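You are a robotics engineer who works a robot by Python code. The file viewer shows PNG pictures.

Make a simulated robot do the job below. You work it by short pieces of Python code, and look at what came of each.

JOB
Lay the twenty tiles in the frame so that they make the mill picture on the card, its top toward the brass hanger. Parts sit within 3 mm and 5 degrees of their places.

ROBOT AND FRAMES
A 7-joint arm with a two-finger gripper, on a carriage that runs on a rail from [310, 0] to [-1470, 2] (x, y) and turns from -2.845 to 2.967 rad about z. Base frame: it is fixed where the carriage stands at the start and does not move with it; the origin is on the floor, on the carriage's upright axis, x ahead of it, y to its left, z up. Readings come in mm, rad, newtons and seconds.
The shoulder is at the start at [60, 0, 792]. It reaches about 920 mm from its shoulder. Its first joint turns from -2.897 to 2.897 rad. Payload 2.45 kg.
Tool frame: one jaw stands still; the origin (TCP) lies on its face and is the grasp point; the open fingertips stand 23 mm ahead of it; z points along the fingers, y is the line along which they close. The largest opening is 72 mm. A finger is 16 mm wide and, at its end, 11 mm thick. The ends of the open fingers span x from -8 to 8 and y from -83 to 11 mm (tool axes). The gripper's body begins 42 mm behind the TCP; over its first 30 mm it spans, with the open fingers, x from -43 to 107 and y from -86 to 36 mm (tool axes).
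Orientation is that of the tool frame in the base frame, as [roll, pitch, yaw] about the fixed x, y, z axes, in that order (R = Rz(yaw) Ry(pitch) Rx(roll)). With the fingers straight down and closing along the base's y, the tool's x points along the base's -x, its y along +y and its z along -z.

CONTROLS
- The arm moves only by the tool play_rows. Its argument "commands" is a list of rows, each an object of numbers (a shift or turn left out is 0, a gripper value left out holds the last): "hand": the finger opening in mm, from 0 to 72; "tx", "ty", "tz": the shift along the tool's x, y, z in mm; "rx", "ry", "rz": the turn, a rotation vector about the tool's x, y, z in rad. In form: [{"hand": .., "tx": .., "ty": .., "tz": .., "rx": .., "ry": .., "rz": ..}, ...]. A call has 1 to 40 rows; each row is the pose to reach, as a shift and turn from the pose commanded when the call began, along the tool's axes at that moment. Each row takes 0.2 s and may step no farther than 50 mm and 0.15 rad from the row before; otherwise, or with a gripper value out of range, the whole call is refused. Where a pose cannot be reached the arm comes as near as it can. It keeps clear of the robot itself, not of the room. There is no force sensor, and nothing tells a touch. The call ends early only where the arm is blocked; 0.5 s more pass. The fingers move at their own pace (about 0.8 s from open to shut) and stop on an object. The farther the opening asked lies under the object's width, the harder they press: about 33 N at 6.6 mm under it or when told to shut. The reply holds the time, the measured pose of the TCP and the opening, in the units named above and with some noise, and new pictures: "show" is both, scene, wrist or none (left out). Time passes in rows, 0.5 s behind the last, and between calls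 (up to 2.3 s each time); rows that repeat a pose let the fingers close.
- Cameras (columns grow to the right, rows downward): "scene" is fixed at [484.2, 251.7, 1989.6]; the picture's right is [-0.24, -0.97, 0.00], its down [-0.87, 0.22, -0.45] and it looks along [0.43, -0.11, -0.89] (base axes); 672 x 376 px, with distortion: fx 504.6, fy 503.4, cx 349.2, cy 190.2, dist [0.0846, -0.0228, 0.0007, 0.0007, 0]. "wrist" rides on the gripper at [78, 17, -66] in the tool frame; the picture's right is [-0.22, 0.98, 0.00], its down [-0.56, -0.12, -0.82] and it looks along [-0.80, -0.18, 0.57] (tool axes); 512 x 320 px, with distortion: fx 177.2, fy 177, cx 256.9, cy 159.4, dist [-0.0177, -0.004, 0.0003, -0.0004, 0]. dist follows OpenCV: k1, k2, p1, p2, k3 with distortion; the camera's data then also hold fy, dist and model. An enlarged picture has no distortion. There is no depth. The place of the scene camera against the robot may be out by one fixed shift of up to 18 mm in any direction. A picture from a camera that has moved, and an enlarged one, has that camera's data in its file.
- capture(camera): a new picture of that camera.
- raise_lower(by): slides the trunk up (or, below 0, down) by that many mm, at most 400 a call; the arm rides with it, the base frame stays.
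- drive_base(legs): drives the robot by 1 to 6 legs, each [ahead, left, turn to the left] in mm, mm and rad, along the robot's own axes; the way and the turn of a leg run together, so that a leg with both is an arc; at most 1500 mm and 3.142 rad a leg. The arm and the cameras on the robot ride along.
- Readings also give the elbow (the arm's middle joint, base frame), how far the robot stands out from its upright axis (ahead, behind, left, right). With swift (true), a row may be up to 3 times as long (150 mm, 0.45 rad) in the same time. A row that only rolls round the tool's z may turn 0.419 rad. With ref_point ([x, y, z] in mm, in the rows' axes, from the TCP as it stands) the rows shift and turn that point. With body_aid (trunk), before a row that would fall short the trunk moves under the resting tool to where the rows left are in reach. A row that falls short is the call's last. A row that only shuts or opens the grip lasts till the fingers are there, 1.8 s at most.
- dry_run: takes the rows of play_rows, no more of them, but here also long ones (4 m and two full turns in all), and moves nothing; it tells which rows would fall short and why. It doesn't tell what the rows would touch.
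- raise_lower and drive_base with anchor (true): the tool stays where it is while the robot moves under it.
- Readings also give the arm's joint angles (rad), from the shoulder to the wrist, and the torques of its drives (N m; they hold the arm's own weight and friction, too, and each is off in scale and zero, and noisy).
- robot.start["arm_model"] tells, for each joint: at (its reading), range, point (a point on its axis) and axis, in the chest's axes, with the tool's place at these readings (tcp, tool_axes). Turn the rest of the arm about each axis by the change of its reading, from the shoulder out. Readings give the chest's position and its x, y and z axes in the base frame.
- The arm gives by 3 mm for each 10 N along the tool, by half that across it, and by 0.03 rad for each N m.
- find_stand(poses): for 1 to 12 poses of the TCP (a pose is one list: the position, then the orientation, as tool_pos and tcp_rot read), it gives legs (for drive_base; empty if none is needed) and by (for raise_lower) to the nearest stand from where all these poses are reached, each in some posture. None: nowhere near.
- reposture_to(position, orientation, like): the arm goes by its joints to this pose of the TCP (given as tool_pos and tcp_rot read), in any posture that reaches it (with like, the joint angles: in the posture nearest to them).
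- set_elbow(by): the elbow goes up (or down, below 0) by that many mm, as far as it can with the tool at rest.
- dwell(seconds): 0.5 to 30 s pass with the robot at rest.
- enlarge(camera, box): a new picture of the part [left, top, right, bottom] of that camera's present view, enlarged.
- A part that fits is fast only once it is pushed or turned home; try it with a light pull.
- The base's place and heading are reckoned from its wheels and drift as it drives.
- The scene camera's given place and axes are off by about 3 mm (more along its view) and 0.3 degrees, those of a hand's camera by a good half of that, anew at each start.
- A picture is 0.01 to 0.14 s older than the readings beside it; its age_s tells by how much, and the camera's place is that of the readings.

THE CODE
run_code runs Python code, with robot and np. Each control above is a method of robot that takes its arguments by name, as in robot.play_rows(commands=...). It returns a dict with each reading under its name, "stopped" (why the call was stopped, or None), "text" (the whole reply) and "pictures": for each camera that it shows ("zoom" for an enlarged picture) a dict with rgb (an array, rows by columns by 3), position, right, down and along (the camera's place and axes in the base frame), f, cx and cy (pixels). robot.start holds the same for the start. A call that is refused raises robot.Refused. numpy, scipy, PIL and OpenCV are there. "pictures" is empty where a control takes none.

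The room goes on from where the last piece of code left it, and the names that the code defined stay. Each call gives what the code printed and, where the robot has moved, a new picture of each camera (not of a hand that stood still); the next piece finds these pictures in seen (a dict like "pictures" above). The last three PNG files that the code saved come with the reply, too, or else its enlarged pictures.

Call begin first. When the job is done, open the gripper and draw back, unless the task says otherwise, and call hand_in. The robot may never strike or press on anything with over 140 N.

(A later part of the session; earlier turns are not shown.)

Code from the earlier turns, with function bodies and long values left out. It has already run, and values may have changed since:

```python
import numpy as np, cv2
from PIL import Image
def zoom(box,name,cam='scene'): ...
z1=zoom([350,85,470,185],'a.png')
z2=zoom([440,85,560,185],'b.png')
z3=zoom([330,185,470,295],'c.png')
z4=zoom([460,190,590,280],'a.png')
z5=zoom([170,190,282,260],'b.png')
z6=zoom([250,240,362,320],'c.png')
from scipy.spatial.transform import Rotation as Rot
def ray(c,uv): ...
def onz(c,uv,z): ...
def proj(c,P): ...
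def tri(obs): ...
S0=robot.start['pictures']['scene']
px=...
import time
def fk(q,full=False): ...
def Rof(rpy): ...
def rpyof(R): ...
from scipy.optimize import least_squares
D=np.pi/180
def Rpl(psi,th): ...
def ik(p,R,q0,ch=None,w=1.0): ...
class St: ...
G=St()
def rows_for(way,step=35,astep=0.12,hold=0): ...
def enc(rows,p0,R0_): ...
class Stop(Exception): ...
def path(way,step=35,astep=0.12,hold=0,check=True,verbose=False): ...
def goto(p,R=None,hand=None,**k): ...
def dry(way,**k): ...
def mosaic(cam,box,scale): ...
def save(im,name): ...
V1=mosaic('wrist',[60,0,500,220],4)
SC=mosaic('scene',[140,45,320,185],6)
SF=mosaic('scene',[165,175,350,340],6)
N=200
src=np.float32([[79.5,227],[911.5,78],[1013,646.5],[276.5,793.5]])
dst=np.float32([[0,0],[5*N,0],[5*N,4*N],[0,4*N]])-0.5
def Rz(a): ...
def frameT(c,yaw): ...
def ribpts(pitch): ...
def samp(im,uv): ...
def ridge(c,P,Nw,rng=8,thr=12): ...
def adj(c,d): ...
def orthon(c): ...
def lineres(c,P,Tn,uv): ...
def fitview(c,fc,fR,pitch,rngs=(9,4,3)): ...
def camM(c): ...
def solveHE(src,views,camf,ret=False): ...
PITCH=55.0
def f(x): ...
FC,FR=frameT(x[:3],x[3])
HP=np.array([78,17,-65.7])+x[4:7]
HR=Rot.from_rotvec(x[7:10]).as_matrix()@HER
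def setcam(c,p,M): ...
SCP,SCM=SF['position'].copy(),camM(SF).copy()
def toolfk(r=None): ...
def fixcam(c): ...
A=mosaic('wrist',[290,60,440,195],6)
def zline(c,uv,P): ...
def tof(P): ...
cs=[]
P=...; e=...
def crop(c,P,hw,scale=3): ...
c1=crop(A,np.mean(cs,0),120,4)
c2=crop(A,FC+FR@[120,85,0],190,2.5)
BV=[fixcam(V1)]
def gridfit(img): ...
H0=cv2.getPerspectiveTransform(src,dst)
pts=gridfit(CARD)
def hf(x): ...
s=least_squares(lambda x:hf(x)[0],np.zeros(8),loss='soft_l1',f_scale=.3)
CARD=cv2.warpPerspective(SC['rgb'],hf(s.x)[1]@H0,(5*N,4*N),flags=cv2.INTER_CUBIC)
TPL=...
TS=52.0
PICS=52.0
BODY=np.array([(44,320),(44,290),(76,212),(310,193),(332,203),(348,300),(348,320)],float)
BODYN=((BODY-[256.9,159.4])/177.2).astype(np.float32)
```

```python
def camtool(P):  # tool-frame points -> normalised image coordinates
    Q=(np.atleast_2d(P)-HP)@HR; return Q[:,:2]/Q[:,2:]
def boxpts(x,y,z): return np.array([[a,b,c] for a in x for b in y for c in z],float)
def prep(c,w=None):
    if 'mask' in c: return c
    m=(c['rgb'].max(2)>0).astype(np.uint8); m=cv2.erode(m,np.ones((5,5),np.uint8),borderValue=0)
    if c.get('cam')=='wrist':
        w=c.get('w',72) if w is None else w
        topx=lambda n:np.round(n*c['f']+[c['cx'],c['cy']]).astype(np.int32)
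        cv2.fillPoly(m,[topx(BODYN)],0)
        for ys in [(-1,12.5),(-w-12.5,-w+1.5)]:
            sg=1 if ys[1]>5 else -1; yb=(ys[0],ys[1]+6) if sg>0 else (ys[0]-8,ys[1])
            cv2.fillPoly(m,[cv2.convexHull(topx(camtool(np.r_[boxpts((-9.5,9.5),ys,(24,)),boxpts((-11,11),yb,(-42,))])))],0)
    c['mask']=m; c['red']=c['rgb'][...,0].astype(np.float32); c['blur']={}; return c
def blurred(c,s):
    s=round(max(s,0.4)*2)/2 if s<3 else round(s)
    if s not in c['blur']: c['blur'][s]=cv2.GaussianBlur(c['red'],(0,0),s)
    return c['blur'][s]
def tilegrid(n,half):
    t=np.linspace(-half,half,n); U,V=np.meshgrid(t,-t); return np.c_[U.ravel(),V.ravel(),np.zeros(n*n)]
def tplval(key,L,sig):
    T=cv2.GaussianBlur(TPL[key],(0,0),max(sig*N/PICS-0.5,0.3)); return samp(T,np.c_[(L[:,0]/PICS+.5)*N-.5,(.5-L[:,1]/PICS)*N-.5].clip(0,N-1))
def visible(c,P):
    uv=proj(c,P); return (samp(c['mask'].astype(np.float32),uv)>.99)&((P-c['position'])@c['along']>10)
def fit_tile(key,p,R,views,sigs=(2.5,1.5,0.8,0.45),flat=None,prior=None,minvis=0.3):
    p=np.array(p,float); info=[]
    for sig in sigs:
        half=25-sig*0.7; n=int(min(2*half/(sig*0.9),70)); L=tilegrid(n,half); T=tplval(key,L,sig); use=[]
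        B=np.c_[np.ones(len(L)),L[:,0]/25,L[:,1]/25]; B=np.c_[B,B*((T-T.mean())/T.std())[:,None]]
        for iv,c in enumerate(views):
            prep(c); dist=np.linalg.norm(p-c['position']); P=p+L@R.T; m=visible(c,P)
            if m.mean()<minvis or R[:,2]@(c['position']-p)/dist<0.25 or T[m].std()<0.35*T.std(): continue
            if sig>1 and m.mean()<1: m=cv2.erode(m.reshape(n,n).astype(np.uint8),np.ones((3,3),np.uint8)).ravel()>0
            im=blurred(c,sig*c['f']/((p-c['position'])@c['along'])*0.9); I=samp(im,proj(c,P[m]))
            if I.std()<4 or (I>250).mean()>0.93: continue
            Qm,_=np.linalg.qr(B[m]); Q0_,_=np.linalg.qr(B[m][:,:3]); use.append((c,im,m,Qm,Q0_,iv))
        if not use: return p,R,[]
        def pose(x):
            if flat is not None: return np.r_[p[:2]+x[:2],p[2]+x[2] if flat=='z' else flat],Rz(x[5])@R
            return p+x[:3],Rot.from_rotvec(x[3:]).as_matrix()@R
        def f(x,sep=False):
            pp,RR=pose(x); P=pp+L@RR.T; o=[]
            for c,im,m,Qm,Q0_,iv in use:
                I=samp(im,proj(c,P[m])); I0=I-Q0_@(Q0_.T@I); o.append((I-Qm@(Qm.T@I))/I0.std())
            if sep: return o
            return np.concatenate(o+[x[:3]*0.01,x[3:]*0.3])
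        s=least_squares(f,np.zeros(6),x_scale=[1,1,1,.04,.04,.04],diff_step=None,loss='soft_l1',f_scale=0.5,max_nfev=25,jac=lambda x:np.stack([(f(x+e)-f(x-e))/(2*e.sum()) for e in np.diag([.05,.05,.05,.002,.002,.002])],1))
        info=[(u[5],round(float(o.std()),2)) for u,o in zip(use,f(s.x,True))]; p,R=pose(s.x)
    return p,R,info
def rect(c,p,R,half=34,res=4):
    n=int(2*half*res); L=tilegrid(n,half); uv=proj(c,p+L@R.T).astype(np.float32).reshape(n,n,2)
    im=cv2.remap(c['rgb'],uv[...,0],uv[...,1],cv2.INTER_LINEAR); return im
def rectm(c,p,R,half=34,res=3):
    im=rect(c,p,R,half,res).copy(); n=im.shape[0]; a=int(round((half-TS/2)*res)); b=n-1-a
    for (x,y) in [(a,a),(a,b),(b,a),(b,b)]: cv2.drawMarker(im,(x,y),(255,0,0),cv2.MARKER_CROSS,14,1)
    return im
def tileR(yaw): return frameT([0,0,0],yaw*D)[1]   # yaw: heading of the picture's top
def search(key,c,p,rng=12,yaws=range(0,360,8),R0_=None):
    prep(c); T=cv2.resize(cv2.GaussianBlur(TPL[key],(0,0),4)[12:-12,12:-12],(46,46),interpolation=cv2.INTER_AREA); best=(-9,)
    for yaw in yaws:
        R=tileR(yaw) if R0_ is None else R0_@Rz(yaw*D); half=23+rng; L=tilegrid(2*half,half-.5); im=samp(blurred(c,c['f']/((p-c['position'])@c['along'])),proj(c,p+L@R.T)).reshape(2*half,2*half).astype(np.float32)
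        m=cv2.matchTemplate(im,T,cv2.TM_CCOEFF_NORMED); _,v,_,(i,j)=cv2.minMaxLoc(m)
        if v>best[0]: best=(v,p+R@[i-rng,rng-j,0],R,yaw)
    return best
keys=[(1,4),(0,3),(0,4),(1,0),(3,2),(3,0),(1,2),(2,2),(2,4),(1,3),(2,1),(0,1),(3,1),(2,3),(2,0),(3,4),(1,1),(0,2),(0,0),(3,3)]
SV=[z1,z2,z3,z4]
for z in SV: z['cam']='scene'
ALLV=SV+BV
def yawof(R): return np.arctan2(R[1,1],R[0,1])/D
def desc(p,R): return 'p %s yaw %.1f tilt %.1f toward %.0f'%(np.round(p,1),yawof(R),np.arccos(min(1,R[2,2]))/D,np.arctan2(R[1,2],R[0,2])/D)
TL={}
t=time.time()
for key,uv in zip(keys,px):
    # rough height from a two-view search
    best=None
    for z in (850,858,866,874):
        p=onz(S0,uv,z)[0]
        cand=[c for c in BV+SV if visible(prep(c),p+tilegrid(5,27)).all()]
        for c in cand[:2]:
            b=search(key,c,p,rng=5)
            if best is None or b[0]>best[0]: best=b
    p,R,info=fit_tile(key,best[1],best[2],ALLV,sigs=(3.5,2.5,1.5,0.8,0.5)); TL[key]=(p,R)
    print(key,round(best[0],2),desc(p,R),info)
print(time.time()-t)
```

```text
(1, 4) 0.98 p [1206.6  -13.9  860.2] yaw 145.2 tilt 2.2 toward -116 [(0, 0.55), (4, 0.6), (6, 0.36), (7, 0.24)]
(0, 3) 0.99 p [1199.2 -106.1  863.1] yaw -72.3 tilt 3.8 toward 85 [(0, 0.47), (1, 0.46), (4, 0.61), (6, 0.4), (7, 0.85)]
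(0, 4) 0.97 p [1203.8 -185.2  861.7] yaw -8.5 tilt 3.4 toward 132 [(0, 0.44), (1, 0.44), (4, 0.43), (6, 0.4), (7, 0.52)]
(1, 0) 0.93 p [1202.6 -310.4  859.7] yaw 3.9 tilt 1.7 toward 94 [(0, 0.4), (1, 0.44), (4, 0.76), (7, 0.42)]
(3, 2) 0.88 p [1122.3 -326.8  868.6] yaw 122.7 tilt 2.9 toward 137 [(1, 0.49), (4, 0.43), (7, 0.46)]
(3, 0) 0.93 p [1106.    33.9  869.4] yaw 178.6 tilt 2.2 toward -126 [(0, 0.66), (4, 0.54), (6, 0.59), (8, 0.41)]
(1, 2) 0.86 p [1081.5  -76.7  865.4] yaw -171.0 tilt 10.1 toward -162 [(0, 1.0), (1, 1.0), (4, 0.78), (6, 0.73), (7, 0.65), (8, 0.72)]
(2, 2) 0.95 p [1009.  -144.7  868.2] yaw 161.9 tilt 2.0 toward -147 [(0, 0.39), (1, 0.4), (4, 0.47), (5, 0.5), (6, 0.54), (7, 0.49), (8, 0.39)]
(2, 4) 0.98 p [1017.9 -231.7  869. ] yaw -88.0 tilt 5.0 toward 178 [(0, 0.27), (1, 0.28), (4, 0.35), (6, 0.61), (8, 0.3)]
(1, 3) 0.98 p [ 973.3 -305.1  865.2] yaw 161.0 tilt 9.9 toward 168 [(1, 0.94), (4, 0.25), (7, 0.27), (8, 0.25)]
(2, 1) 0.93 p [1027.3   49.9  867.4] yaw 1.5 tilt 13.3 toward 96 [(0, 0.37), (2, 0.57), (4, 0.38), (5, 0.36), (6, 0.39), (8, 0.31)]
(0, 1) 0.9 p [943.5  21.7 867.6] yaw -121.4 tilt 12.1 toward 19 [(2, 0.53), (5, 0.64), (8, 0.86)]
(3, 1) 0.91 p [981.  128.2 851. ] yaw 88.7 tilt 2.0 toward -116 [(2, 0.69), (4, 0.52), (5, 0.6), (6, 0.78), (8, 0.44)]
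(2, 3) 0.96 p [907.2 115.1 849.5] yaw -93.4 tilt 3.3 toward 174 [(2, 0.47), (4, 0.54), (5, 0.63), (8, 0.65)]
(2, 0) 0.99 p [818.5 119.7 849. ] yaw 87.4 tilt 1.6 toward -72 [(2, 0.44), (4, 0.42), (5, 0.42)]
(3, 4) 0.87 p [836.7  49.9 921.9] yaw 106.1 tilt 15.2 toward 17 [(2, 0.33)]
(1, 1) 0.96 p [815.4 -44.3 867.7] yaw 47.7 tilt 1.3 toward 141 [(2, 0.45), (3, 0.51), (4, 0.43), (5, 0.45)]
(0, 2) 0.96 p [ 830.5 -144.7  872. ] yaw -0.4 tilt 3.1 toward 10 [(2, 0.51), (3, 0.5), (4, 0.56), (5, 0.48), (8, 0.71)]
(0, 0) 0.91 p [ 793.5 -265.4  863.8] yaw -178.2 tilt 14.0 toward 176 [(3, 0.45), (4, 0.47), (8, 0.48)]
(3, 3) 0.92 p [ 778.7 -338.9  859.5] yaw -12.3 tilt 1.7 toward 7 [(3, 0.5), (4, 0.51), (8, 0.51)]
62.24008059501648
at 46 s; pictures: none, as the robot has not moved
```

```python
for PICS in (52,54,55,56):
    for key in [(2,0),(1,1),(0,4)]:
        p,R,info=fit_tile(key,*TL[key],ALLV,sigs=(0.8,0.5)); print(PICS,key,desc(p,R),info)
def bestview(p,R,views):
    cand=[c for c in views if visible(prep(c),p+tilegrid(5,27)@R.T).all()] or views
    return max(cand,key=lambda c:c['f']/np.linalg.norm(p-c['position'])*(R[:,2]@(c['position']-p))/np.linalg.norm(p-c['position']))
def sheet(TL,views):
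    return np.vstack([np.hstack([rectm(bestview(*TL[(r_,c_)],views),*TL[(r_,c_)]) for c_ in range(5)]) for r_ in range(4)])
save(sheet(TL,ALLV),'a.png')
```

```text
52 (2, 0) p [818.5 119.7 849. ] yaw 87.4 tilt 1.6 toward -72 [(2, 0.44), (4, 0.42), (5, 0.42)]
52 (1, 1) p [815.4 -44.3 867.7] yaw 47.7 tilt 1.3 toward 141 [(2, 0.45), (3, 0.51), (4, 0.43), (5, 0.45)]
52 (0, 4) p [1203.8 -185.2  861.7] yaw -8.5 tilt 3.4 toward 132 [(0, 0.44), (1, 0.44), (4, 0.43), (6, 0.4), (7, 0.52)]
54 (2, 0) p [819.1 119.5 849.2] yaw 87.5 tilt 0.6 toward -54 [(2, 0.21), (4, 0.23), (5, 0.25)]
54 (1, 1) p [815.3 -44.6 867.7] yaw 47.9 tilt 1.1 toward -174 [(2, 0.24), (3, 0.44), (4, 0.23), (5, 0.38)]
54 (0, 4) p [1204.7 -185.5  860.2] yaw -8.0 tilt 0.8 toward 170 [(0, 0.25), (1, 0.27), (4, 0.39), (6, 0.33), (7, 0.22)]
55 (2, 0) p [819.3 119.5 849.2] yaw 87.6 tilt 0.6 toward 4 [(2, 0.08), (4, 0.18), (5, 0.23)]
55 (1, 1) p [815.3 -44.7 867.6] yaw 48.0 tilt 0.9 toward -122 [(2, 0.19), (3, 0.46), (4, 0.14), (5, 0.39)]
55 (0, 4) p [1204.8 -185.4  860. ] yaw -8.0 tilt 0.4 toward -37 [(0, 0.22), (1, 0.24), (4, 0.4), (6, 0.33), (7, 0.13)]
56 (2, 0) p [819.5 119.4 849.1] yaw 87.7 tilt 1.5 toward 34 [(2, 0.15), (4, 0.24), (5, 0.28)]
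56 (1, 1) p [815.2 -44.7 867.6] yaw 48.0 tilt 2.0 toward -87 [(2, 0.23), (3, 0.5), (4, 0.22), (5, 0.42)]
56 (0, 4) p [1204.7 -185.2  860.1] yaw -8.0 tilt 1.5 toward -27 [(0, 0.29), (1, 0.3), (4, 0.41), (6, 0.35), (7, 0.23)]
at 46 s; pictures: a.png
```

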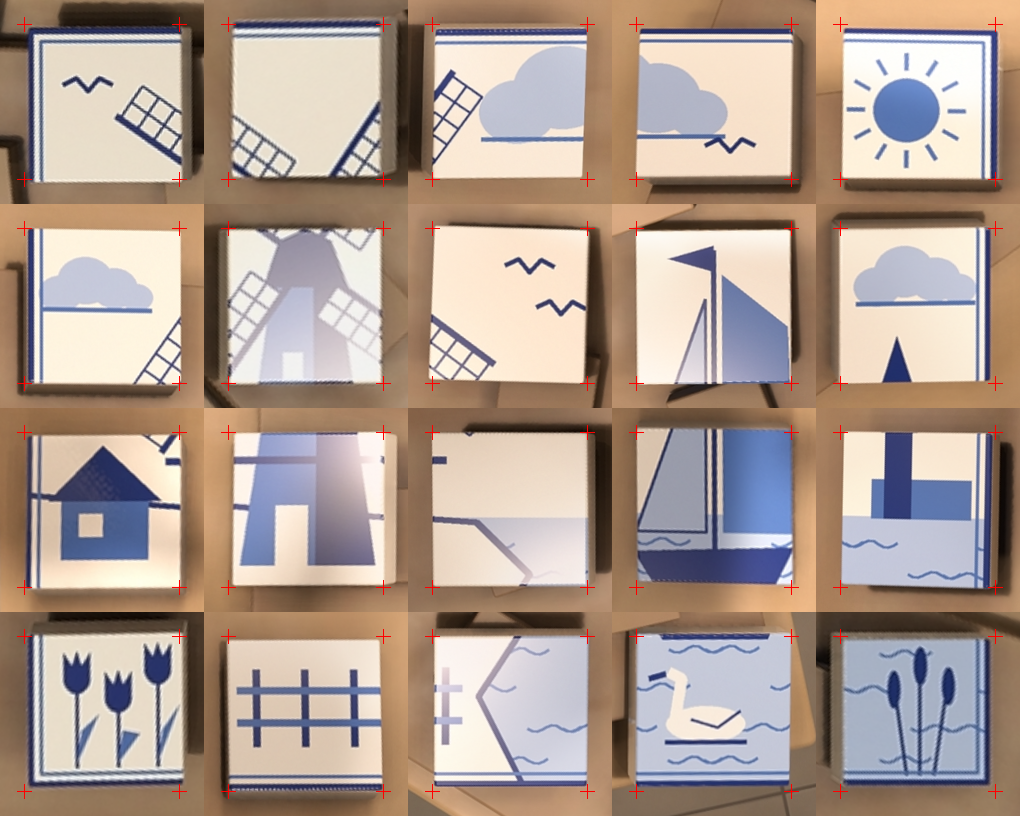

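```python
PICS=55.0
TL[(3,4)]=(onz(S0,(401,246),866)[0],TL[(3,4)][1])
b=search((3,4),z3,TL[(3,4)][0],rng=5); TL[(3,4)]=(b[1],b[2])
def tiles_vs_view(c,TLs,sig=0.8):
    items=[]
    for key,(p,R) in TLs.items():
        L=tilegrid(40,24.5); P=p+L@R.T; m=visible(c,P); T=tplval(key,L,sig)
        if m.mean()<.6 or R[:,2]@(c['position']-p)/np.linalg.norm(c['position']-p)<.3: continue
        im=blurred(c,sig*c['f']/((p-c['position'])@c['along'])*0.9); I=samp(im,proj(c,P[m]))
        if I.std()<8 or (I>250).mean()>.9: continue
        B=np.c_[np.ones(len(L)),L[:,0]/25,L[:,1]/25]; B=np.c_[B,B*((T-T.mean())/T.std())[:,None]]
        items.append((im,P[m],np.linalg.qr(B[m])[0],np.linalg.qr(B[m][:,:3])[0]))
    def f(d):
        a=adj(c,d); o=[]
        for im,P,Qm,Q0_ in items:
            I=samp(im,proj(a,P)); o.append((I-Qm@(Qm.T@I))/(I-Q0_@(Q0_.T@I)).std())
        return np.concatenate(o+[d[:3]*3,d[3:]/D*25])
    s=least_squares(f,np.zeros(6),x_scale=[1,1,1,.005,.005,.005],loss='soft_l1',f_scale=.5,max_nfev=15,jac=lambda x:np.stack([(f(x+e)-f(x-e))/(2*e.sum()) for e in np.diag([.05,.05,.05,.0002,.0002,.0002])],1))
    a=adj(c,s.x); setcam(c,a['position'],camM(a)); return s.x,len(items)
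for it in range(2):
    for key in keys:
        p,R,info=fit_tile(key,*TL[key],ALLV,sigs=(2.5,1.5,0.8) if it==0 else (0.8,0.5)); TL[key]=(p,R)
        if it==1: print(key,desc(p,R),info)
    if it==0:
        for c in BV: d,n=tiles_vs_view(c,TL); print(d[:3],d[3:]/D,n)
TS=51
save(sheet(TL,ALLV),'a.png')
```

```text
[ 0.03  0.52 -0.17] [-0.05  0.04  0.02] 17
[ 0.13  0.38 -0.08] [ 0.05 -0.02  0.05] 8
[-0.1  -0.09  0.76] [ 0.13 -0.01  0.02] 8
[0.34 0.41 0.27] [-0.04  0.07 -0.04] 7
[-0.29 -0.12 -0.13] [-0.02 -0.05 -0.05] 10
(1, 4) p [1207.1  -13.6  859.6] yaw 144.7 tilt 0.2 toward 46 [(0, 0.13), (4, 0.23), (6, 0.11), (7, 0.16)]
(0, 3) p [1201.5 -106.7  859.9] yaw -71.7 tilt 0.1 toward -105 [(0, 0.26), (1, 0.31), (4, 0.29), (6, 0.21), (7, 0.1)]
(0, 4) p [1204.8 -185.3  860. ] yaw -8.1 tilt 0.2 toward -56 [(0, 0.17), (1, 0.2), (4, 0.25), (6, 0.18), (7, 0.12)]
(1, 0) p [1202.9 -311.5  859.2] yaw 3.8 tilt 0.4 toward -23 [(0, 0.14), (1, 0.18), (4, 0.57), (7, 0.11)]
(3, 2) p [1122.6 -326.1  868.7] yaw 122.3 tilt 0.2 toward 96 [(1, 0.3), (4, 0.23), (7, 0.29)]
(3, 0) p [1106.    34.5  868.4] yaw 178.6 tilt 0.3 toward 70 [(0, 0.33), (4, 0.2), (6, 0.21), (8, 0.21)]
(1, 2) p [1081.2  -76.6  865.5] yaw -172.8 tilt 11.7 toward -174 [(4, 0.09), (6, 0.07), (7, 0.32), (8, 0.17)]
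(2, 2) p [1008.8 -144.3  868.1] yaw 161.9 tilt 0.7 toward -114 [(0, 0.16), (1, 0.2), (4, 0.19), (5, 0.17), (6, 0.25), (7, 0.18), (8, 0.12)]
(2, 4) p [1018.7 -232.1  868.2] yaw -88.9 tilt 0.4 toward -114 [(0, 0.11), (1, 0.12), (4, 0.17), (6, 0.33), (7, 0.06), (8, 0.13)]
(1, 3) p [ 973.8 -305.6  864.5] yaw 160.8 tilt 8.9 toward 173 [(1, 0.95), (4, 0.15), (7, 0.12), (8, 0.11)]
(2, 1) p [1027.6   50.5  866.6] yaw 1.4 tilt 14.7 toward 91 [(0, 0.2), (2, 0.18), (4, 0.08), (5, 0.1), (6, 0.23), (8, 0.14)]
(0, 1) p [942.7  20.7 867.7] yaw -120.8 tilt 13.0 toward -2 [(2, 0.16), (5, 0.29), (8, 0.22)]
(3, 1) p [981.2 129.  850.1] yaw 89.1 tilt 0.1 toward -81 [(2, 0.27), (4, 0.16), (5, 0.2), (6, 0.17), (8, 0.22)]
(2, 3) p [906.9 114.6 849.6] yaw -93.0 tilt 0.9 toward 174 [(2, 0.14), (4, 0.22), (5, 0.27), (8, 0.32)]
(2, 0) p [819.3 119.6 849.5] yaw 87.6 tilt 0.2 toward 36 [(2, 0.06), (4, 0.13), (5, 0.14)]
(3, 4) p [855.   39.3 867.4] yaw 106.1 tilt 15.2 toward 17 [(2, 0.11)]
(1, 1) p [815.2 -44.5 867.8] yaw 47.9 tilt 0.4 toward -103 [(2, 0.16), (3, 0.44), (4, 0.11), (5, 0.15)]
(0, 2) p [ 829.1 -146.3  867.7] yaw -0.8 tilt 2.7 toward -67 [(2, 0.89), (3, 0.8), (4, 0.31), (5, 0.21), (8, 0.29)]
(0, 0) p [ 794.3 -264.4  864. ] yaw -178.2 tilt 13.9 toward 180 [(3, 0.2), (4, 0.25), (8, 0.12)]
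(3, 3) p [ 779.4 -339.2  860. ] yaw -12.3 tilt 0.1 toward 167 [(3, 0.21), (4, 0.28), (8, 0.14)]
at 46 s; pictures: a.png
```

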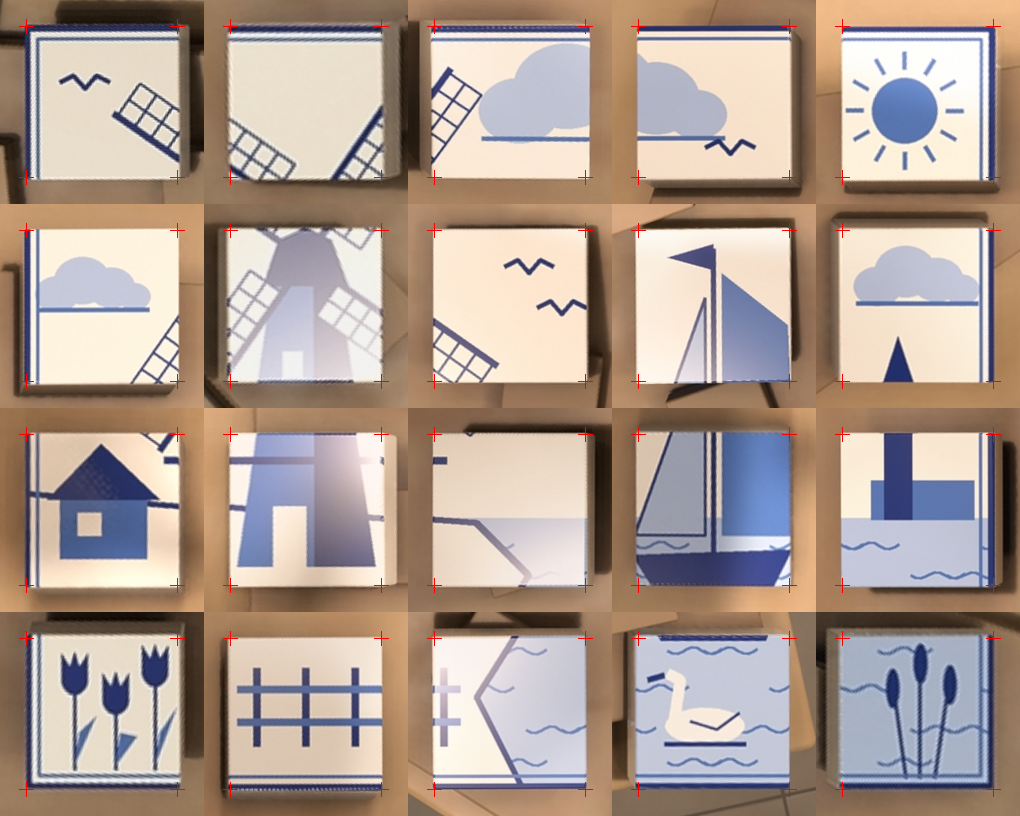

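```python
TS=51.7
goto((900,60,1000),Rpl(10,20),verbose=True)
def grip(w,n=4):
    r=robot.play_rows(commands=[dict(hand=float(w))]*n); G.r=r; G.hand=w; return r
def wshot(box=(120,60,330,210),scale=5):
    c=mosaic('wrist',box,scale); c['w']=G.r['width']; return fixcam(c)
FG=[]
for w in (72,50,10):
    r=grip(w); print(r['width']); FG.append(wshot((125,85,310,210),6))
def drawbox(c,im,P,col=(255,0,0)):
    uv=camtool(P)*c['f']+[c['cx'],c['cy']]
    for i in range(8):
        for j in range(i):
            if bin(i^j).count('1')==1: cv2.line(im,tuple(np.round(uv[i]*16).astype(int)),tuple(np.round(uv[j]*16).astype(int)),col,1,cv2.LINE_AA,4)
for c,nm in zip(FG,'abc'):
    im=c['rgb'].copy(); w=c['w']
    drawbox(c,im,boxpts((-8,8),(0,11),(0,23)),(0,255,0)); drawbox(c,im,boxpts((-8,8),(-w-11,-w),(0,23)),(0,255,0)); save(im,nm+'.png')
```

```text
at [ 900.   60. 1000.] err [-0.2  0.3 -2. ] [-0.36 -0.   -0.16] w 72.0 q [-0.54  0.46 -0.58  1.83  0.31  0.72  2.47]
72.0
49.9
10.1
at 52 s; pictures: scene, wrist, a.png, b.png, c.png
```

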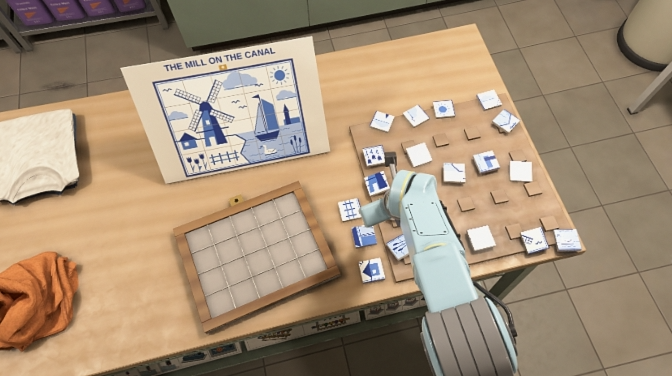

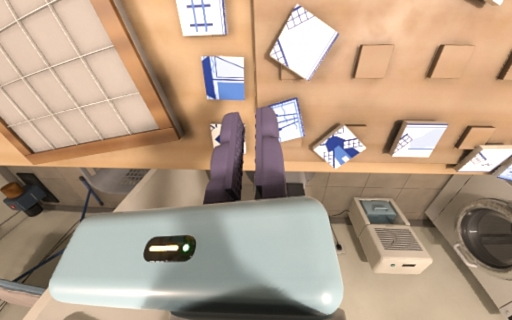

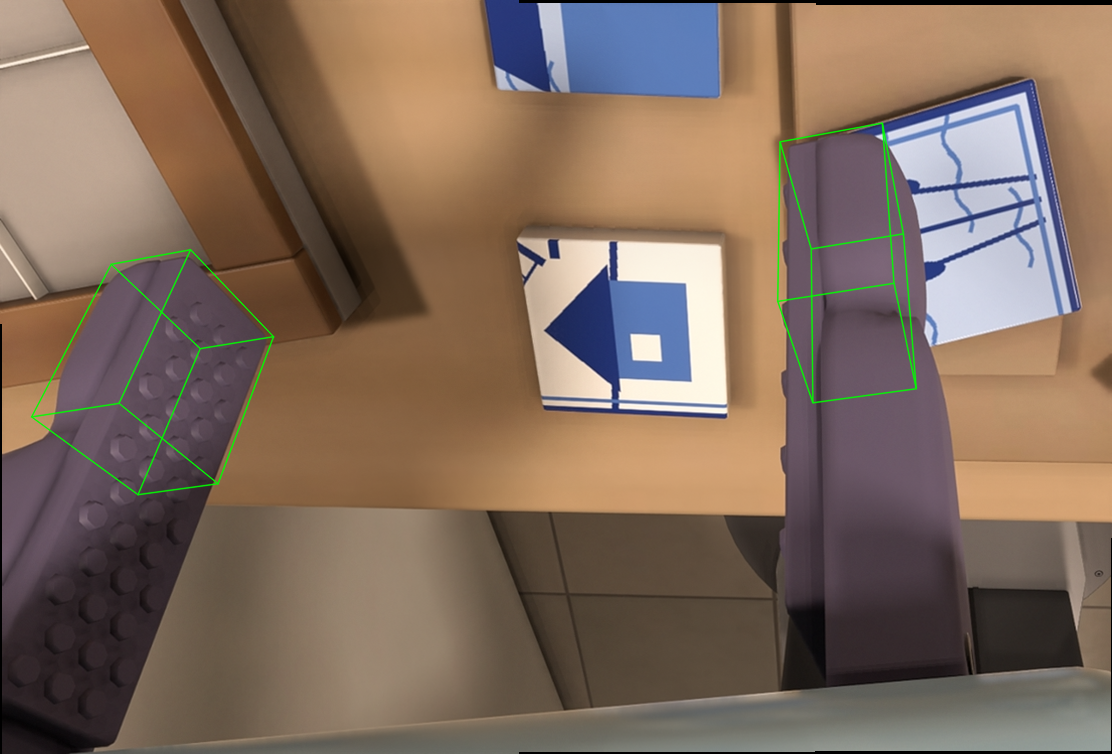

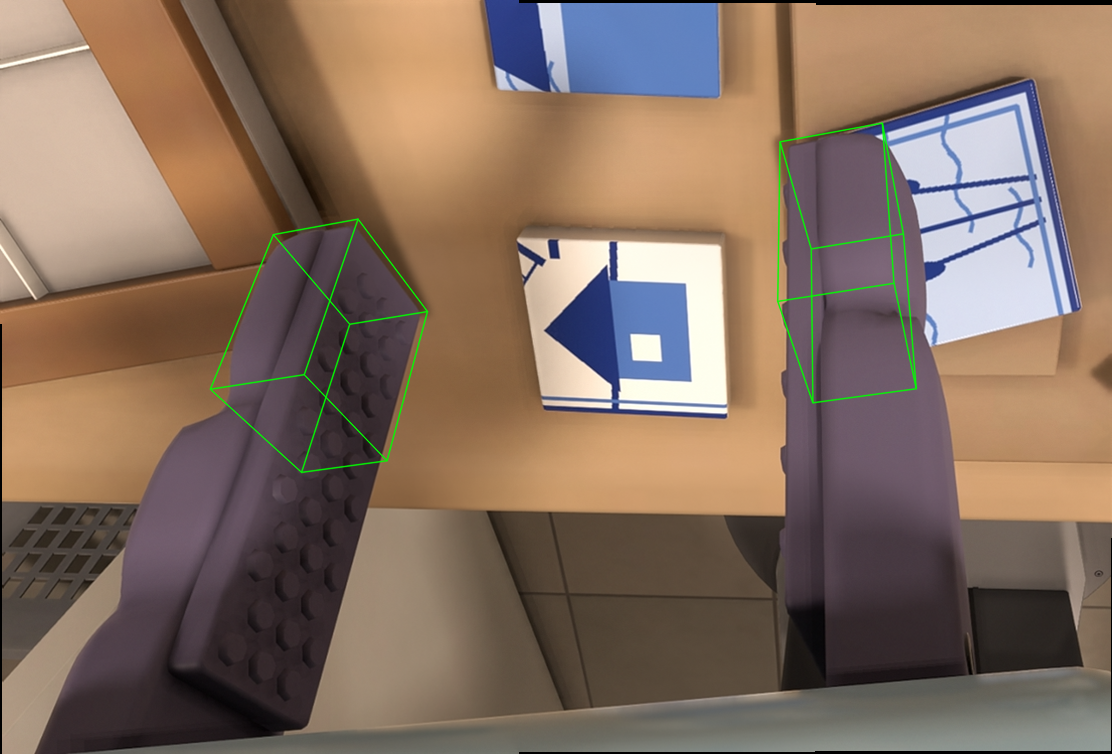

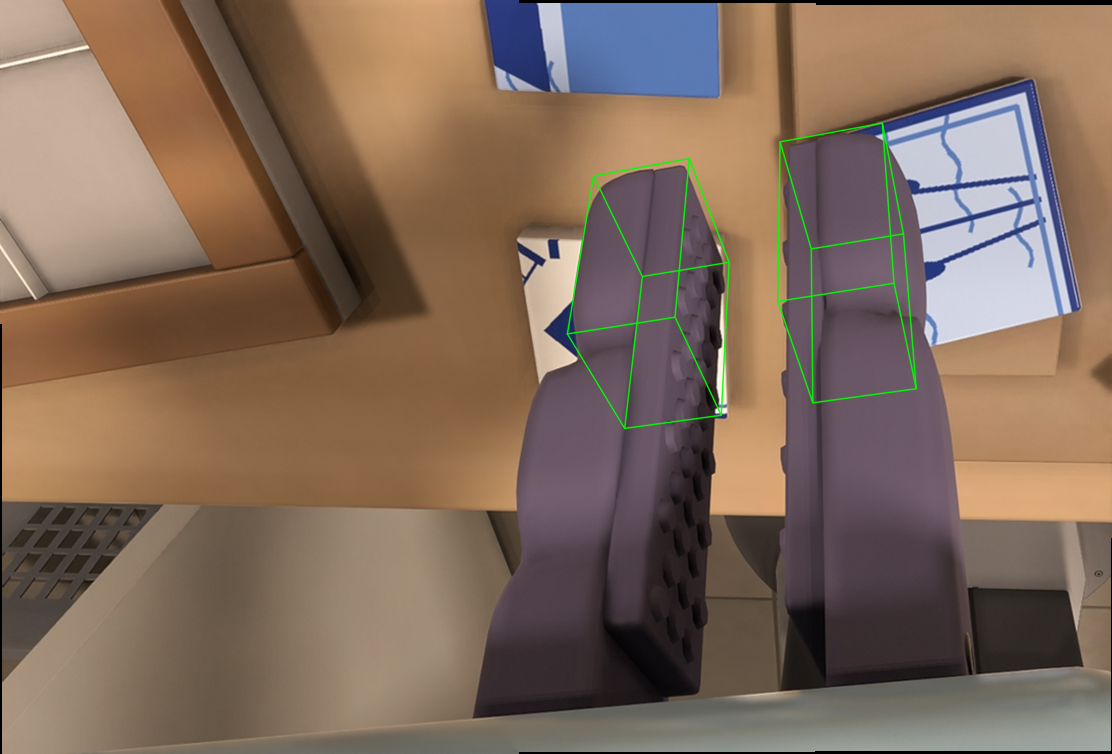

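```python
def grasp_pose(p,R,k,th,d,gap=1.5,xoff=0):
    Rt=R@Rpl(90+90*k,th); h=R@Rz((90+90*k)*D)[:,0]
    ta=np.tan(th*D); lead=min(8.0,(d/ta-d*ta)/3) if th>3 else 8.0
    corner=p+h*(xoff-lead)-R[:,2]*d+Rt[:,1]*(TS/2+gap)
    return corner-Rt@[-8,0,23],Rt
def shot_at(P,rad=45,scale=4):
    # wrist mosaic round a world point
    p_,R_=toolfk(); c=dict(position=p_+R_@HP,f=177.2,cx=256.9,cy=159.4); setcam(c,c['position'],R_@HR)
    uv=proj(c,P+tilegrid(2,rad)); b=[max(0,uv[:,0].min()),max(0,uv[:,1].min()),min(512,uv[:,0].max()),min(215,uv[:,1].max())]
    return wshot(b,scale)
def in_tool(c,p,R):
    Rt=camM(c)@HR.T; pt=c['position']-Rt@HP; return Rt.T@(p-pt),Rt.T@R
def see_tile(key,p,R,sigs=(2,1,0.5,0.3),c=None,rad=36):
    c=shot_at(p,rad) if c is None else c
    p2,R2,info=fit_tile(key,p,R,[c],sigs=sigs); return p2,R2,info,c
grip(64)
key=(2,0); p,R=TL[key]; R=tileR(yawof(R)); gp,gR=grasp_pose(p,R,0,25,4)
way=[(gp+[0,0,90],gR),(gp+[0,0,40],gR)]
print(dry(way)['text']); path(way,hold=2,verbose=True)
for dz in (40,20,15,13,12,14):
    r=goto(gp+[0,0,dz],gR,hold=1)
    p2,R2,info,c=see_tile(key,p,R); pt,Rt=in_tool(c,p2,R2)
    tp=p-R@Rt.T@pt
    print(dz,'fk err',toolfk()[0]-G.p,'vision err',tp-G.p,desc(p2,R2),info,np.array(r['joint angles']))
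save(np.hstack([rectm(c,p2,R2,34,8)]),'a.png')
```

```text
every row is in reach
at [846.38 113.71 909.7 ] err [-1.08 -0.41 -1.7 ] [-0.02 -0.03  0.22] w 63.4 q [-0.01  0.56  0.09  1.92  0.41  0.82  0.99]
40 fk err [-1.86 -0.5  -0.88] vision err [-1.3  -1.05 -0.36] p [818.8 119.6 848.8] yaw 87.7 tilt 0.5 toward 108 [(0, 0.14)] [-0.01  0.56  0.08  1.92  0.41  0.82  0.99]
20 fk err [-1.8  -1.45  0.83] vision err [-47.67  28.99   9.71] p [818.5 119.9 838.4] yaw 58.8 tilt 54.2 toward -44 [(0, 0.98)] [-0.01  0.59  0.09  1.93  0.44  0.78  0.97]
15 fk err [-0.66  0.26  0.75] vision err [-29.64 -12.86 -46.07] p [832.5 131.3 886.1] yaw 103.1 tilt 64.7 toward -175 [] [-0.01  0.6   0.1   1.93  0.45  0.77  0.97]
13 fk err [-1.95  0.43  0.47] vision err [-46.16  11.03  17.95] p [816.3 123.  837. ] yaw 73.1 tilt 53.5 toward -21 [(0, 0.99)] [-0.01  0.61  0.1   1.94  0.45  0.76  0.97]
12 fk err [-1.9   0.1  -0.17] vision err [-53.36   5.83  17.94] p [815.7 121.8 833.4] yaw 77.8 tilt 59.4 toward -13 [(0, 0.99)] [-0.    0.61  0.1   1.94  0.46  0.75  0.96]
14 fk err [-1.    0.06 -0.2 ] vision err [-50.95   4.98  31.88] p [809.3 117.2 823.3] yaw 73.9 tilt 50.7 toward -9 [(0, 0.99)] [-0.01  0.61  0.1   1.93  0.45  0.76  0.97]
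at 61 s; pictures: scene, wrist, a.png
```

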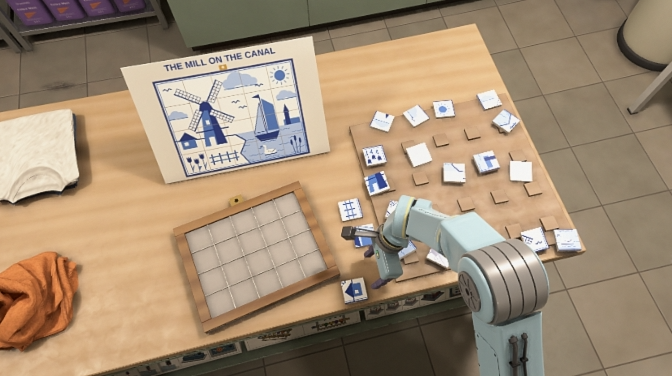

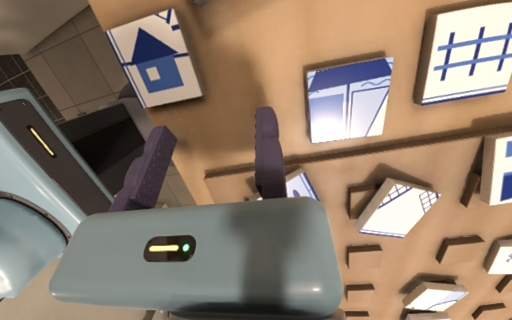

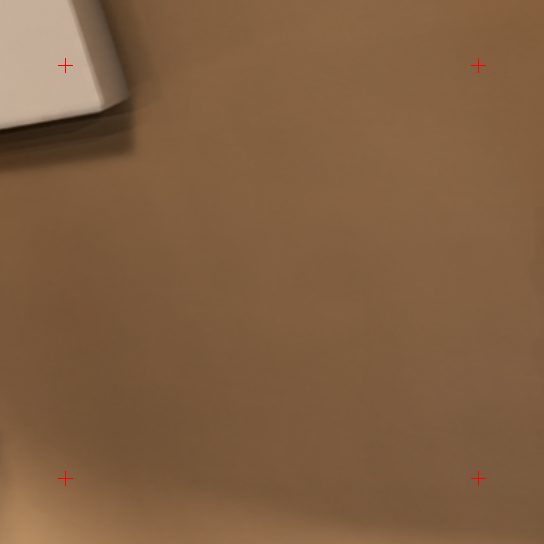

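```python
import os,glob
fs=sorted(glob.glob('**/*zoom.png',recursive=True),key=os.path.getmtime); print(len(fs),fs[-30:])
ims=[cv2.resize(np.array(Image.open(f_).convert('RGB')),(256,160)) for f_ in fs[-24:]]
while len(ims)%6: ims.append(np.zeros_like(ims[0]))
save(np.vstack([np.hstack(ims[i:i+6]) for i in range(0,len(ims),6)]),'a.png')
S1=fixcam(mosaic('scene',[300,190,460,320],5)); save(S1['rgb'],'b.png')
print(G.r['text'])
```

```text
223 ['pics/093_zoom.png', 'pics/013_zoom.png', 'pics/195_zoom.png', 'pics/114_zoom.png', 'pics/066_zoom.png', 'pics/132_zoom.png', 'pics/082_zoom.png', 'pics/003_zoom.png', 'pics/260_zoom.png', 'pics/072_zoom.png', 'pics/180_zoom.png', 'pics/205_zoom.png', 'pics/267_zoom.png', 'pics/194_zoom.png', 'pics/217_zoom.png', 'pics/002_zoom.png', 'pics/162_zoom.png', 'pics/210_zoom.png', 'pics/085_zoom.png', 'pics/298_zoom.png', 'pics/202_zoom.png', 'pics/209_zoom.png', 'pics/213_zoom.png', 'pics/144_zoom.png', 'pics/124_zoom.png', 'pics/178_zoom.png', 'pics/231_zoom.png', 'pics/086_zoom.png', 'pics/149_zoom.png', 'pics/123_zoom.png']
clock: 60.7
tool_pos: [846.0, 113.6, 883.8]
tcp_rot: [-3.141, -0.437, 1.53]
width: 63.4
joint angles: [-0.005, 0.607, 0.098, 1.932, 0.45, 0.761, 0.967]
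joint torques: [-0.19, -20.57, -0.02, -5.37, 0.46, 0.51, 0.03]
elbow: [628.3, 6.0, 1290.8]
joints allow a turn about the tool's z of: [3.491, -5.236]
trunk travel left (down, up): [-464.0, 126.0]
robot x, y, heading: [303.9, -2.2, 0.006]
stands out: [600.0, 1987.0, 225.0, 219.0]
chest position: [306.4, 0.3, 981.0]
chest axes: [[1.0, 0.0, 0.0001], [0.0, 1.0, 0.0], [-0.0001, 0.0, 1.0]]
at 61 s; pictures: a.png, b.png
```

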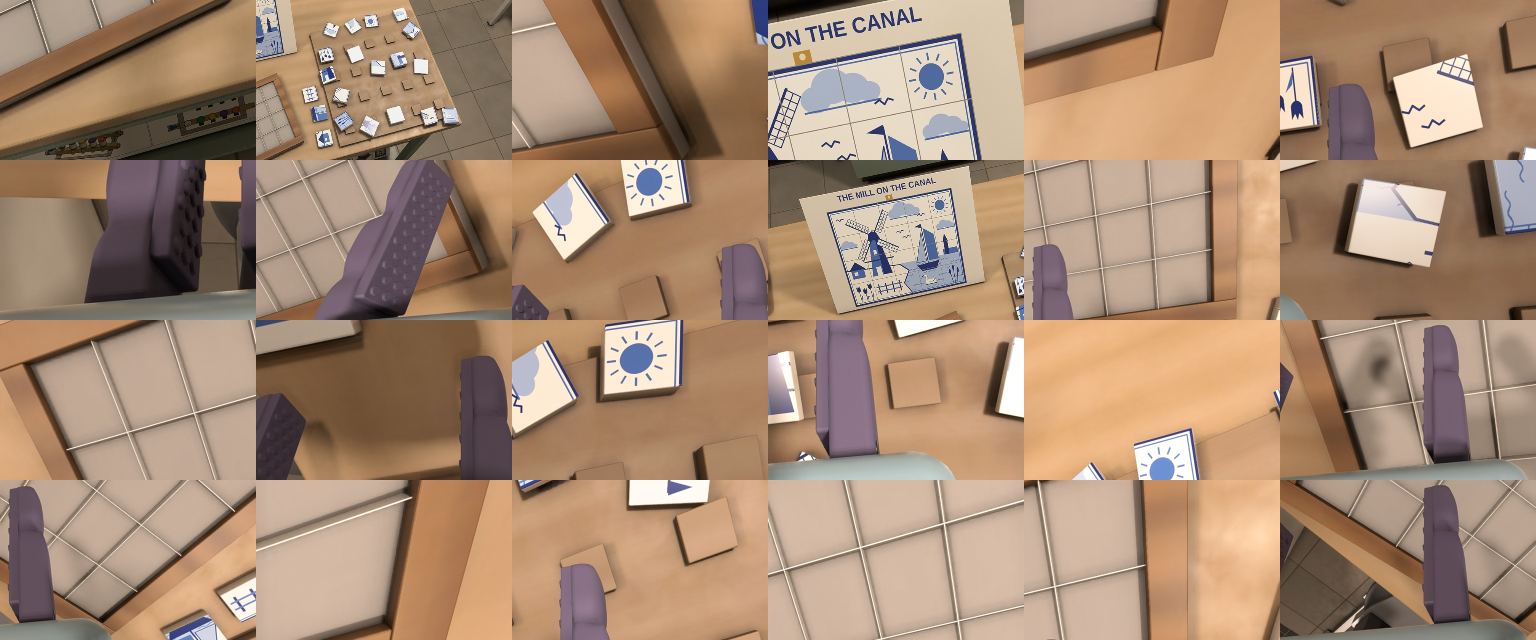

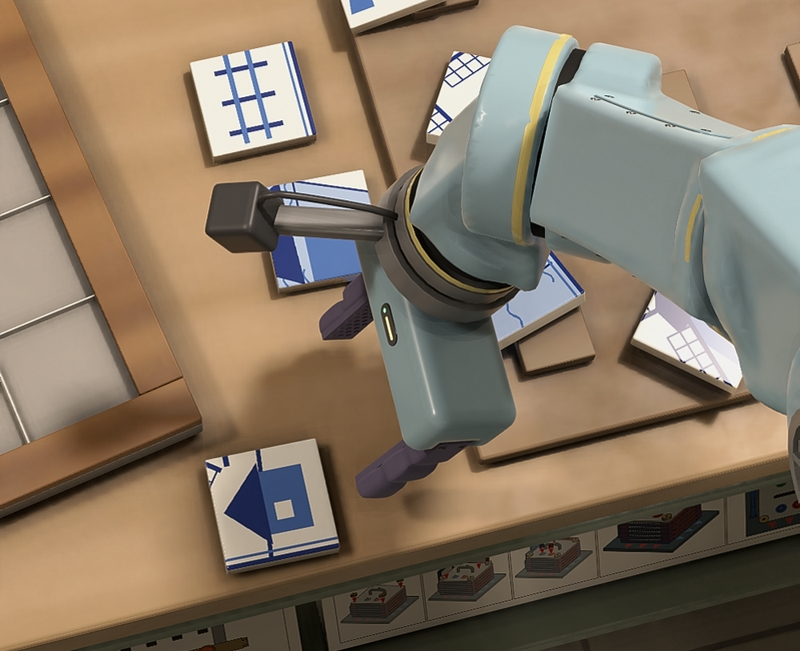

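```python
ZT=849.4; ZB=859.8; ZP=868.2
b=search(key,S1,np.array([785,165,ZT]),rng=20,yaws=range(70,110,3)); p,R,info=fit_tile(key,b[1],b[2],[S1],sigs=(2,1,.5),flat=ZT); print(b[0],desc(p,R),info)
TL[key]=(p,R)
print('frame corner',FC+FR@[159,-131,0])
d,k,uv,res=fitview(fixcam(mosaic('scene',[200,200,330,320],4)),FC,FR,PITCH); print('frame check',d[:3],d[3:]/D,len(k))
def see_tile(key,p,R,sigs=(2,1,0.5,0.3),c=None,rad=36,flat=None,tol=6):
    c=shot_at(p,rad) if c is None else c; G.c=c
    p2,R2,info=fit_tile(key,p,R,[c],sigs=sigs,flat=flat)
    if not info or info[0][1]>0.55 or np.linalg.norm(p2-p)>tol or Rot.from_matrix(R2@R.T).magnitude()>8*D:
        save(c['rgb'],'c.png'); raise Stop('tile %s not where expected: %s %s'%(key,desc(p2,R2),info))
    return p2,R2,info,c
gp,gR=grasp_pose(p,R,0,25,4)
goto(G.p+[0,0,25]); goto(gp+[0,0,35],gR,hold=1)
for dz in (20,15,13,12,11,13):
    r=goto(gp+[0,0,dz],gR,hold=1)
    p2,R2,info,c=see_tile(key,p,R); pt,Rt=in_tool(c,p2,R2)
    p3,R3,_=fit_tile(key,p2,tileR(yawof(R2)),[c],sigs=(.5,.3),flat='z')
    print(dz,'fk err',toolfk()[0]-G.p,'vision err',toolfk()[0]+(p-p3)-G.p,desc(p2,R2),info,np.array(r['joint angles']))
save(np.hstack([rectm(c,p2,R2,34,8)]),'a.png')
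```

```text
0.9513645768165588 p [783.6 170.4 849.4] yaw 87.5 tilt 0.0 toward 0 [(0, 0.08)]
frame corner [825.87 191.92 859.37]
frame check [0.94 0.11 0.23] [-0.02  0.05  0.02] 124
20 fk err [-0.48  1.43 -0.38] vision err [-0.75  1.75  0.22] p [783.9 170.1 848.9] yaw 87.6 tilt 0.2 toward 118 [(0, 0.12)] [-0.11  0.55  0.12  2.03  0.54  0.66  1.04]
15 fk err [0.42 0.61 0.22] vision err [0.39 0.83 0.51] p [783.7 170.2 849.2] yaw 87.7 tilt 0.3 toward 137 [(0, 0.09)] [-0.1   0.56  0.13  2.03  0.54  0.65  1.04]
13 fk err [0.65 1.   0.  ] vision err [0.51 1.   0.38] p [783.8 170.4 849.1] yaw 87.7 tilt 0.3 toward 126 [(0, 0.09)] [-0.1   0.57  0.13  2.03  0.55  0.65  1.03]
12 fk err [-0.01  0.81 -0.22] vision err [0.43 0.94 0.28] p [783.2 170.3 849. ] yaw 87.7 tilt 0.2 toward 125 [(0, 0.09)] [-0.1   0.57  0.13  2.03  0.55  0.64  1.03]
11 fk err [-0.35  0.22  0.35] vision err [0.17 0.48 0.72] p [783.1 170.1 849.1] yaw 87.6 tilt 0.2 toward 110 [(0, 0.09)] [-0.1   0.57  0.13  2.03  0.55  0.64  1.03]
13 fk err [-0.16 -0.65 -0.74] vision err [-0.01 -0.6  -0.2 ] p [783.5 170.3 848.9] yaw 87.7 tilt 0.3 toward 124 [(0, 0.09)] [-0.1   0.57  0.13  2.03  0.55  0.64  1.03]
at 66 s; pictures: scene, wrist, a.png
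```

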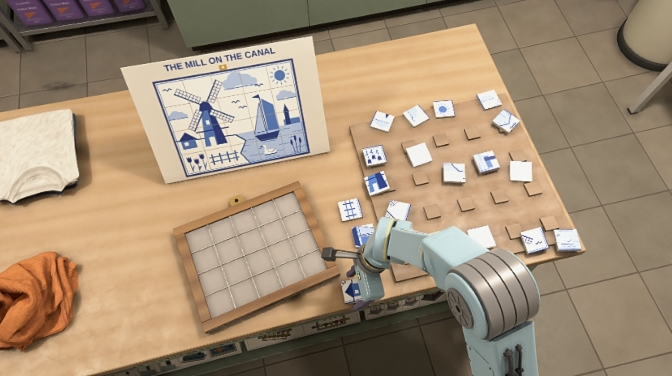

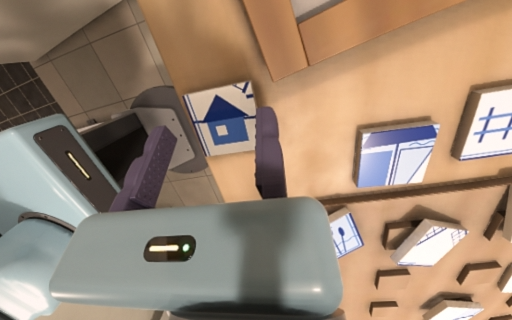

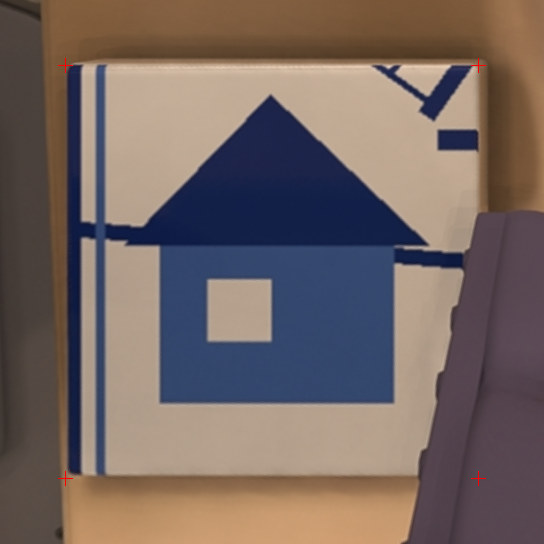

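```python
TS=52.0
def tool_of(c):
    Rt=camM(c)@HR.T; return c['position']-Rt@HP,Rt
def grasp(key,k,th,d=4.0,xoff=0,flat=False,close=48,opening=63,gap=1.8,lift=25,verbose=True,steps=(14,6)):
    p,R=TL[key]
    for dz in steps:
        gp,gR=grasp_pose(p,R,k,th,d,gap,xoff); n=R[:,2]
        off=G.off if dz!=steps[0] else np.zeros(3)
        goto(gp+n*dz+off,gR,hand=opening,hold=1,step=20)
        p,R,info,c=see_tile(key,p,R)
        if flat: p,R,info=fit_tile(key,p,tileR(yawof(R)),[c],sigs=(.3,),flat='z')
        tp,tR=tool_of(c); G.off=G.p-tp
        if verbose: print('  hover',dz,desc(p,R),info,'off',G.off)
    TL[key]=(p,R)
    gp,gR=grasp_pose(p,R,k,th,d,gap,xoff); cmd=gp+G.off
    for it in range(4):
        goto(cmd,gR,hold=1,step=10)
        p,R,info,c=see_tile(key,p,R,sigs=(1,.5,.3))
        if flat: p,R,info=fit_tile(key,p,tileR(yawof(R)),[c],sigs=(.3,),flat='z')
        tp,tR=tool_of(c); g2,_=grasp_pose(p,R,k,th,d,0.6,xoff); e=g2-tp
        el=np.array([e@np.cross(gR[:,1],R[:,2]),e@gR[:,1],e@R[:,2]])
        if verbose: print('  down: to go (along, across, up)',el)
        if abs(el[2])<0.45 and abs(el[1])<1.0 and abs(el[0])<2: break
        cmd=cmd+0.85*e
    r=grip(close,5)
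    if verbose: print('  width',r['width'])
    pt,Rt=in_tool(c,p,R); G.hold=(key,pt,Rt)
    if lift: goto(G.p+np.array([0,0,lift]),step=12,hold=1); inhand(verbose)
def inhand(verbose=True,c=None):
    key,pt,Rt=G.hold; tp,tR=toolfk()
    p,R,info,c=see_tile(key,tp+tR@pt,tR@Rt,sigs=(2,1,.5,.3),c=c,tol=8); pt,Rt=in_tool(c,p,R); G.hold=(key,pt,Rt)
    dep=[-(np.array([x_,y_,23])-pt)@Rt[:,2] for x_,y_ in [(-8,0),(8,0),(-8,-TS),(8,-TS)]]
    if verbose: print('  in hand',pt,'lean %.1f roll %.1f'%(np.arctan2(Rt[0,2],-Rt[2,2])/D,np.arcsin(Rt[1,2])/D),'skew %.1f'%((np.arctan2(Rt[1,0],Rt[1,1])/D+45)%90-45),'depths',np.array(dep),info,'w',G.r['width'])
    return c
grasp((2,0),0,25,flat=True,steps=(10,5))
save(G.c['rgb'],'a.png')
```

```text
hover 10 p [783.1 170.8 849.3] yaw 87.6 tilt 0.0 toward 0 [(0, 0.09)] off [ 0.61 -0.91 -0.05]
  hover 5 p [783.1 170.6 849.2] yaw 87.7 tilt 0.0 toward 0 [(0, 0.08)] off [-0.18 -0.08  0.9 ]
  down: to go (along, across, up) [ 0.15 -1.03 -0.31]
  down: to go (along, across, up) [-0.47  0.13 -0.41]
  width 50.7
  in hand [ -3.9  -25.44  20.79] lean 25.2 roll -0.3 skew -0.1 depths [ 3.85 -2.95  3.62 -3.18] [(0, 0.13)] w 50.7
at 71 s; pictures: scene, wrist, a.png
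```

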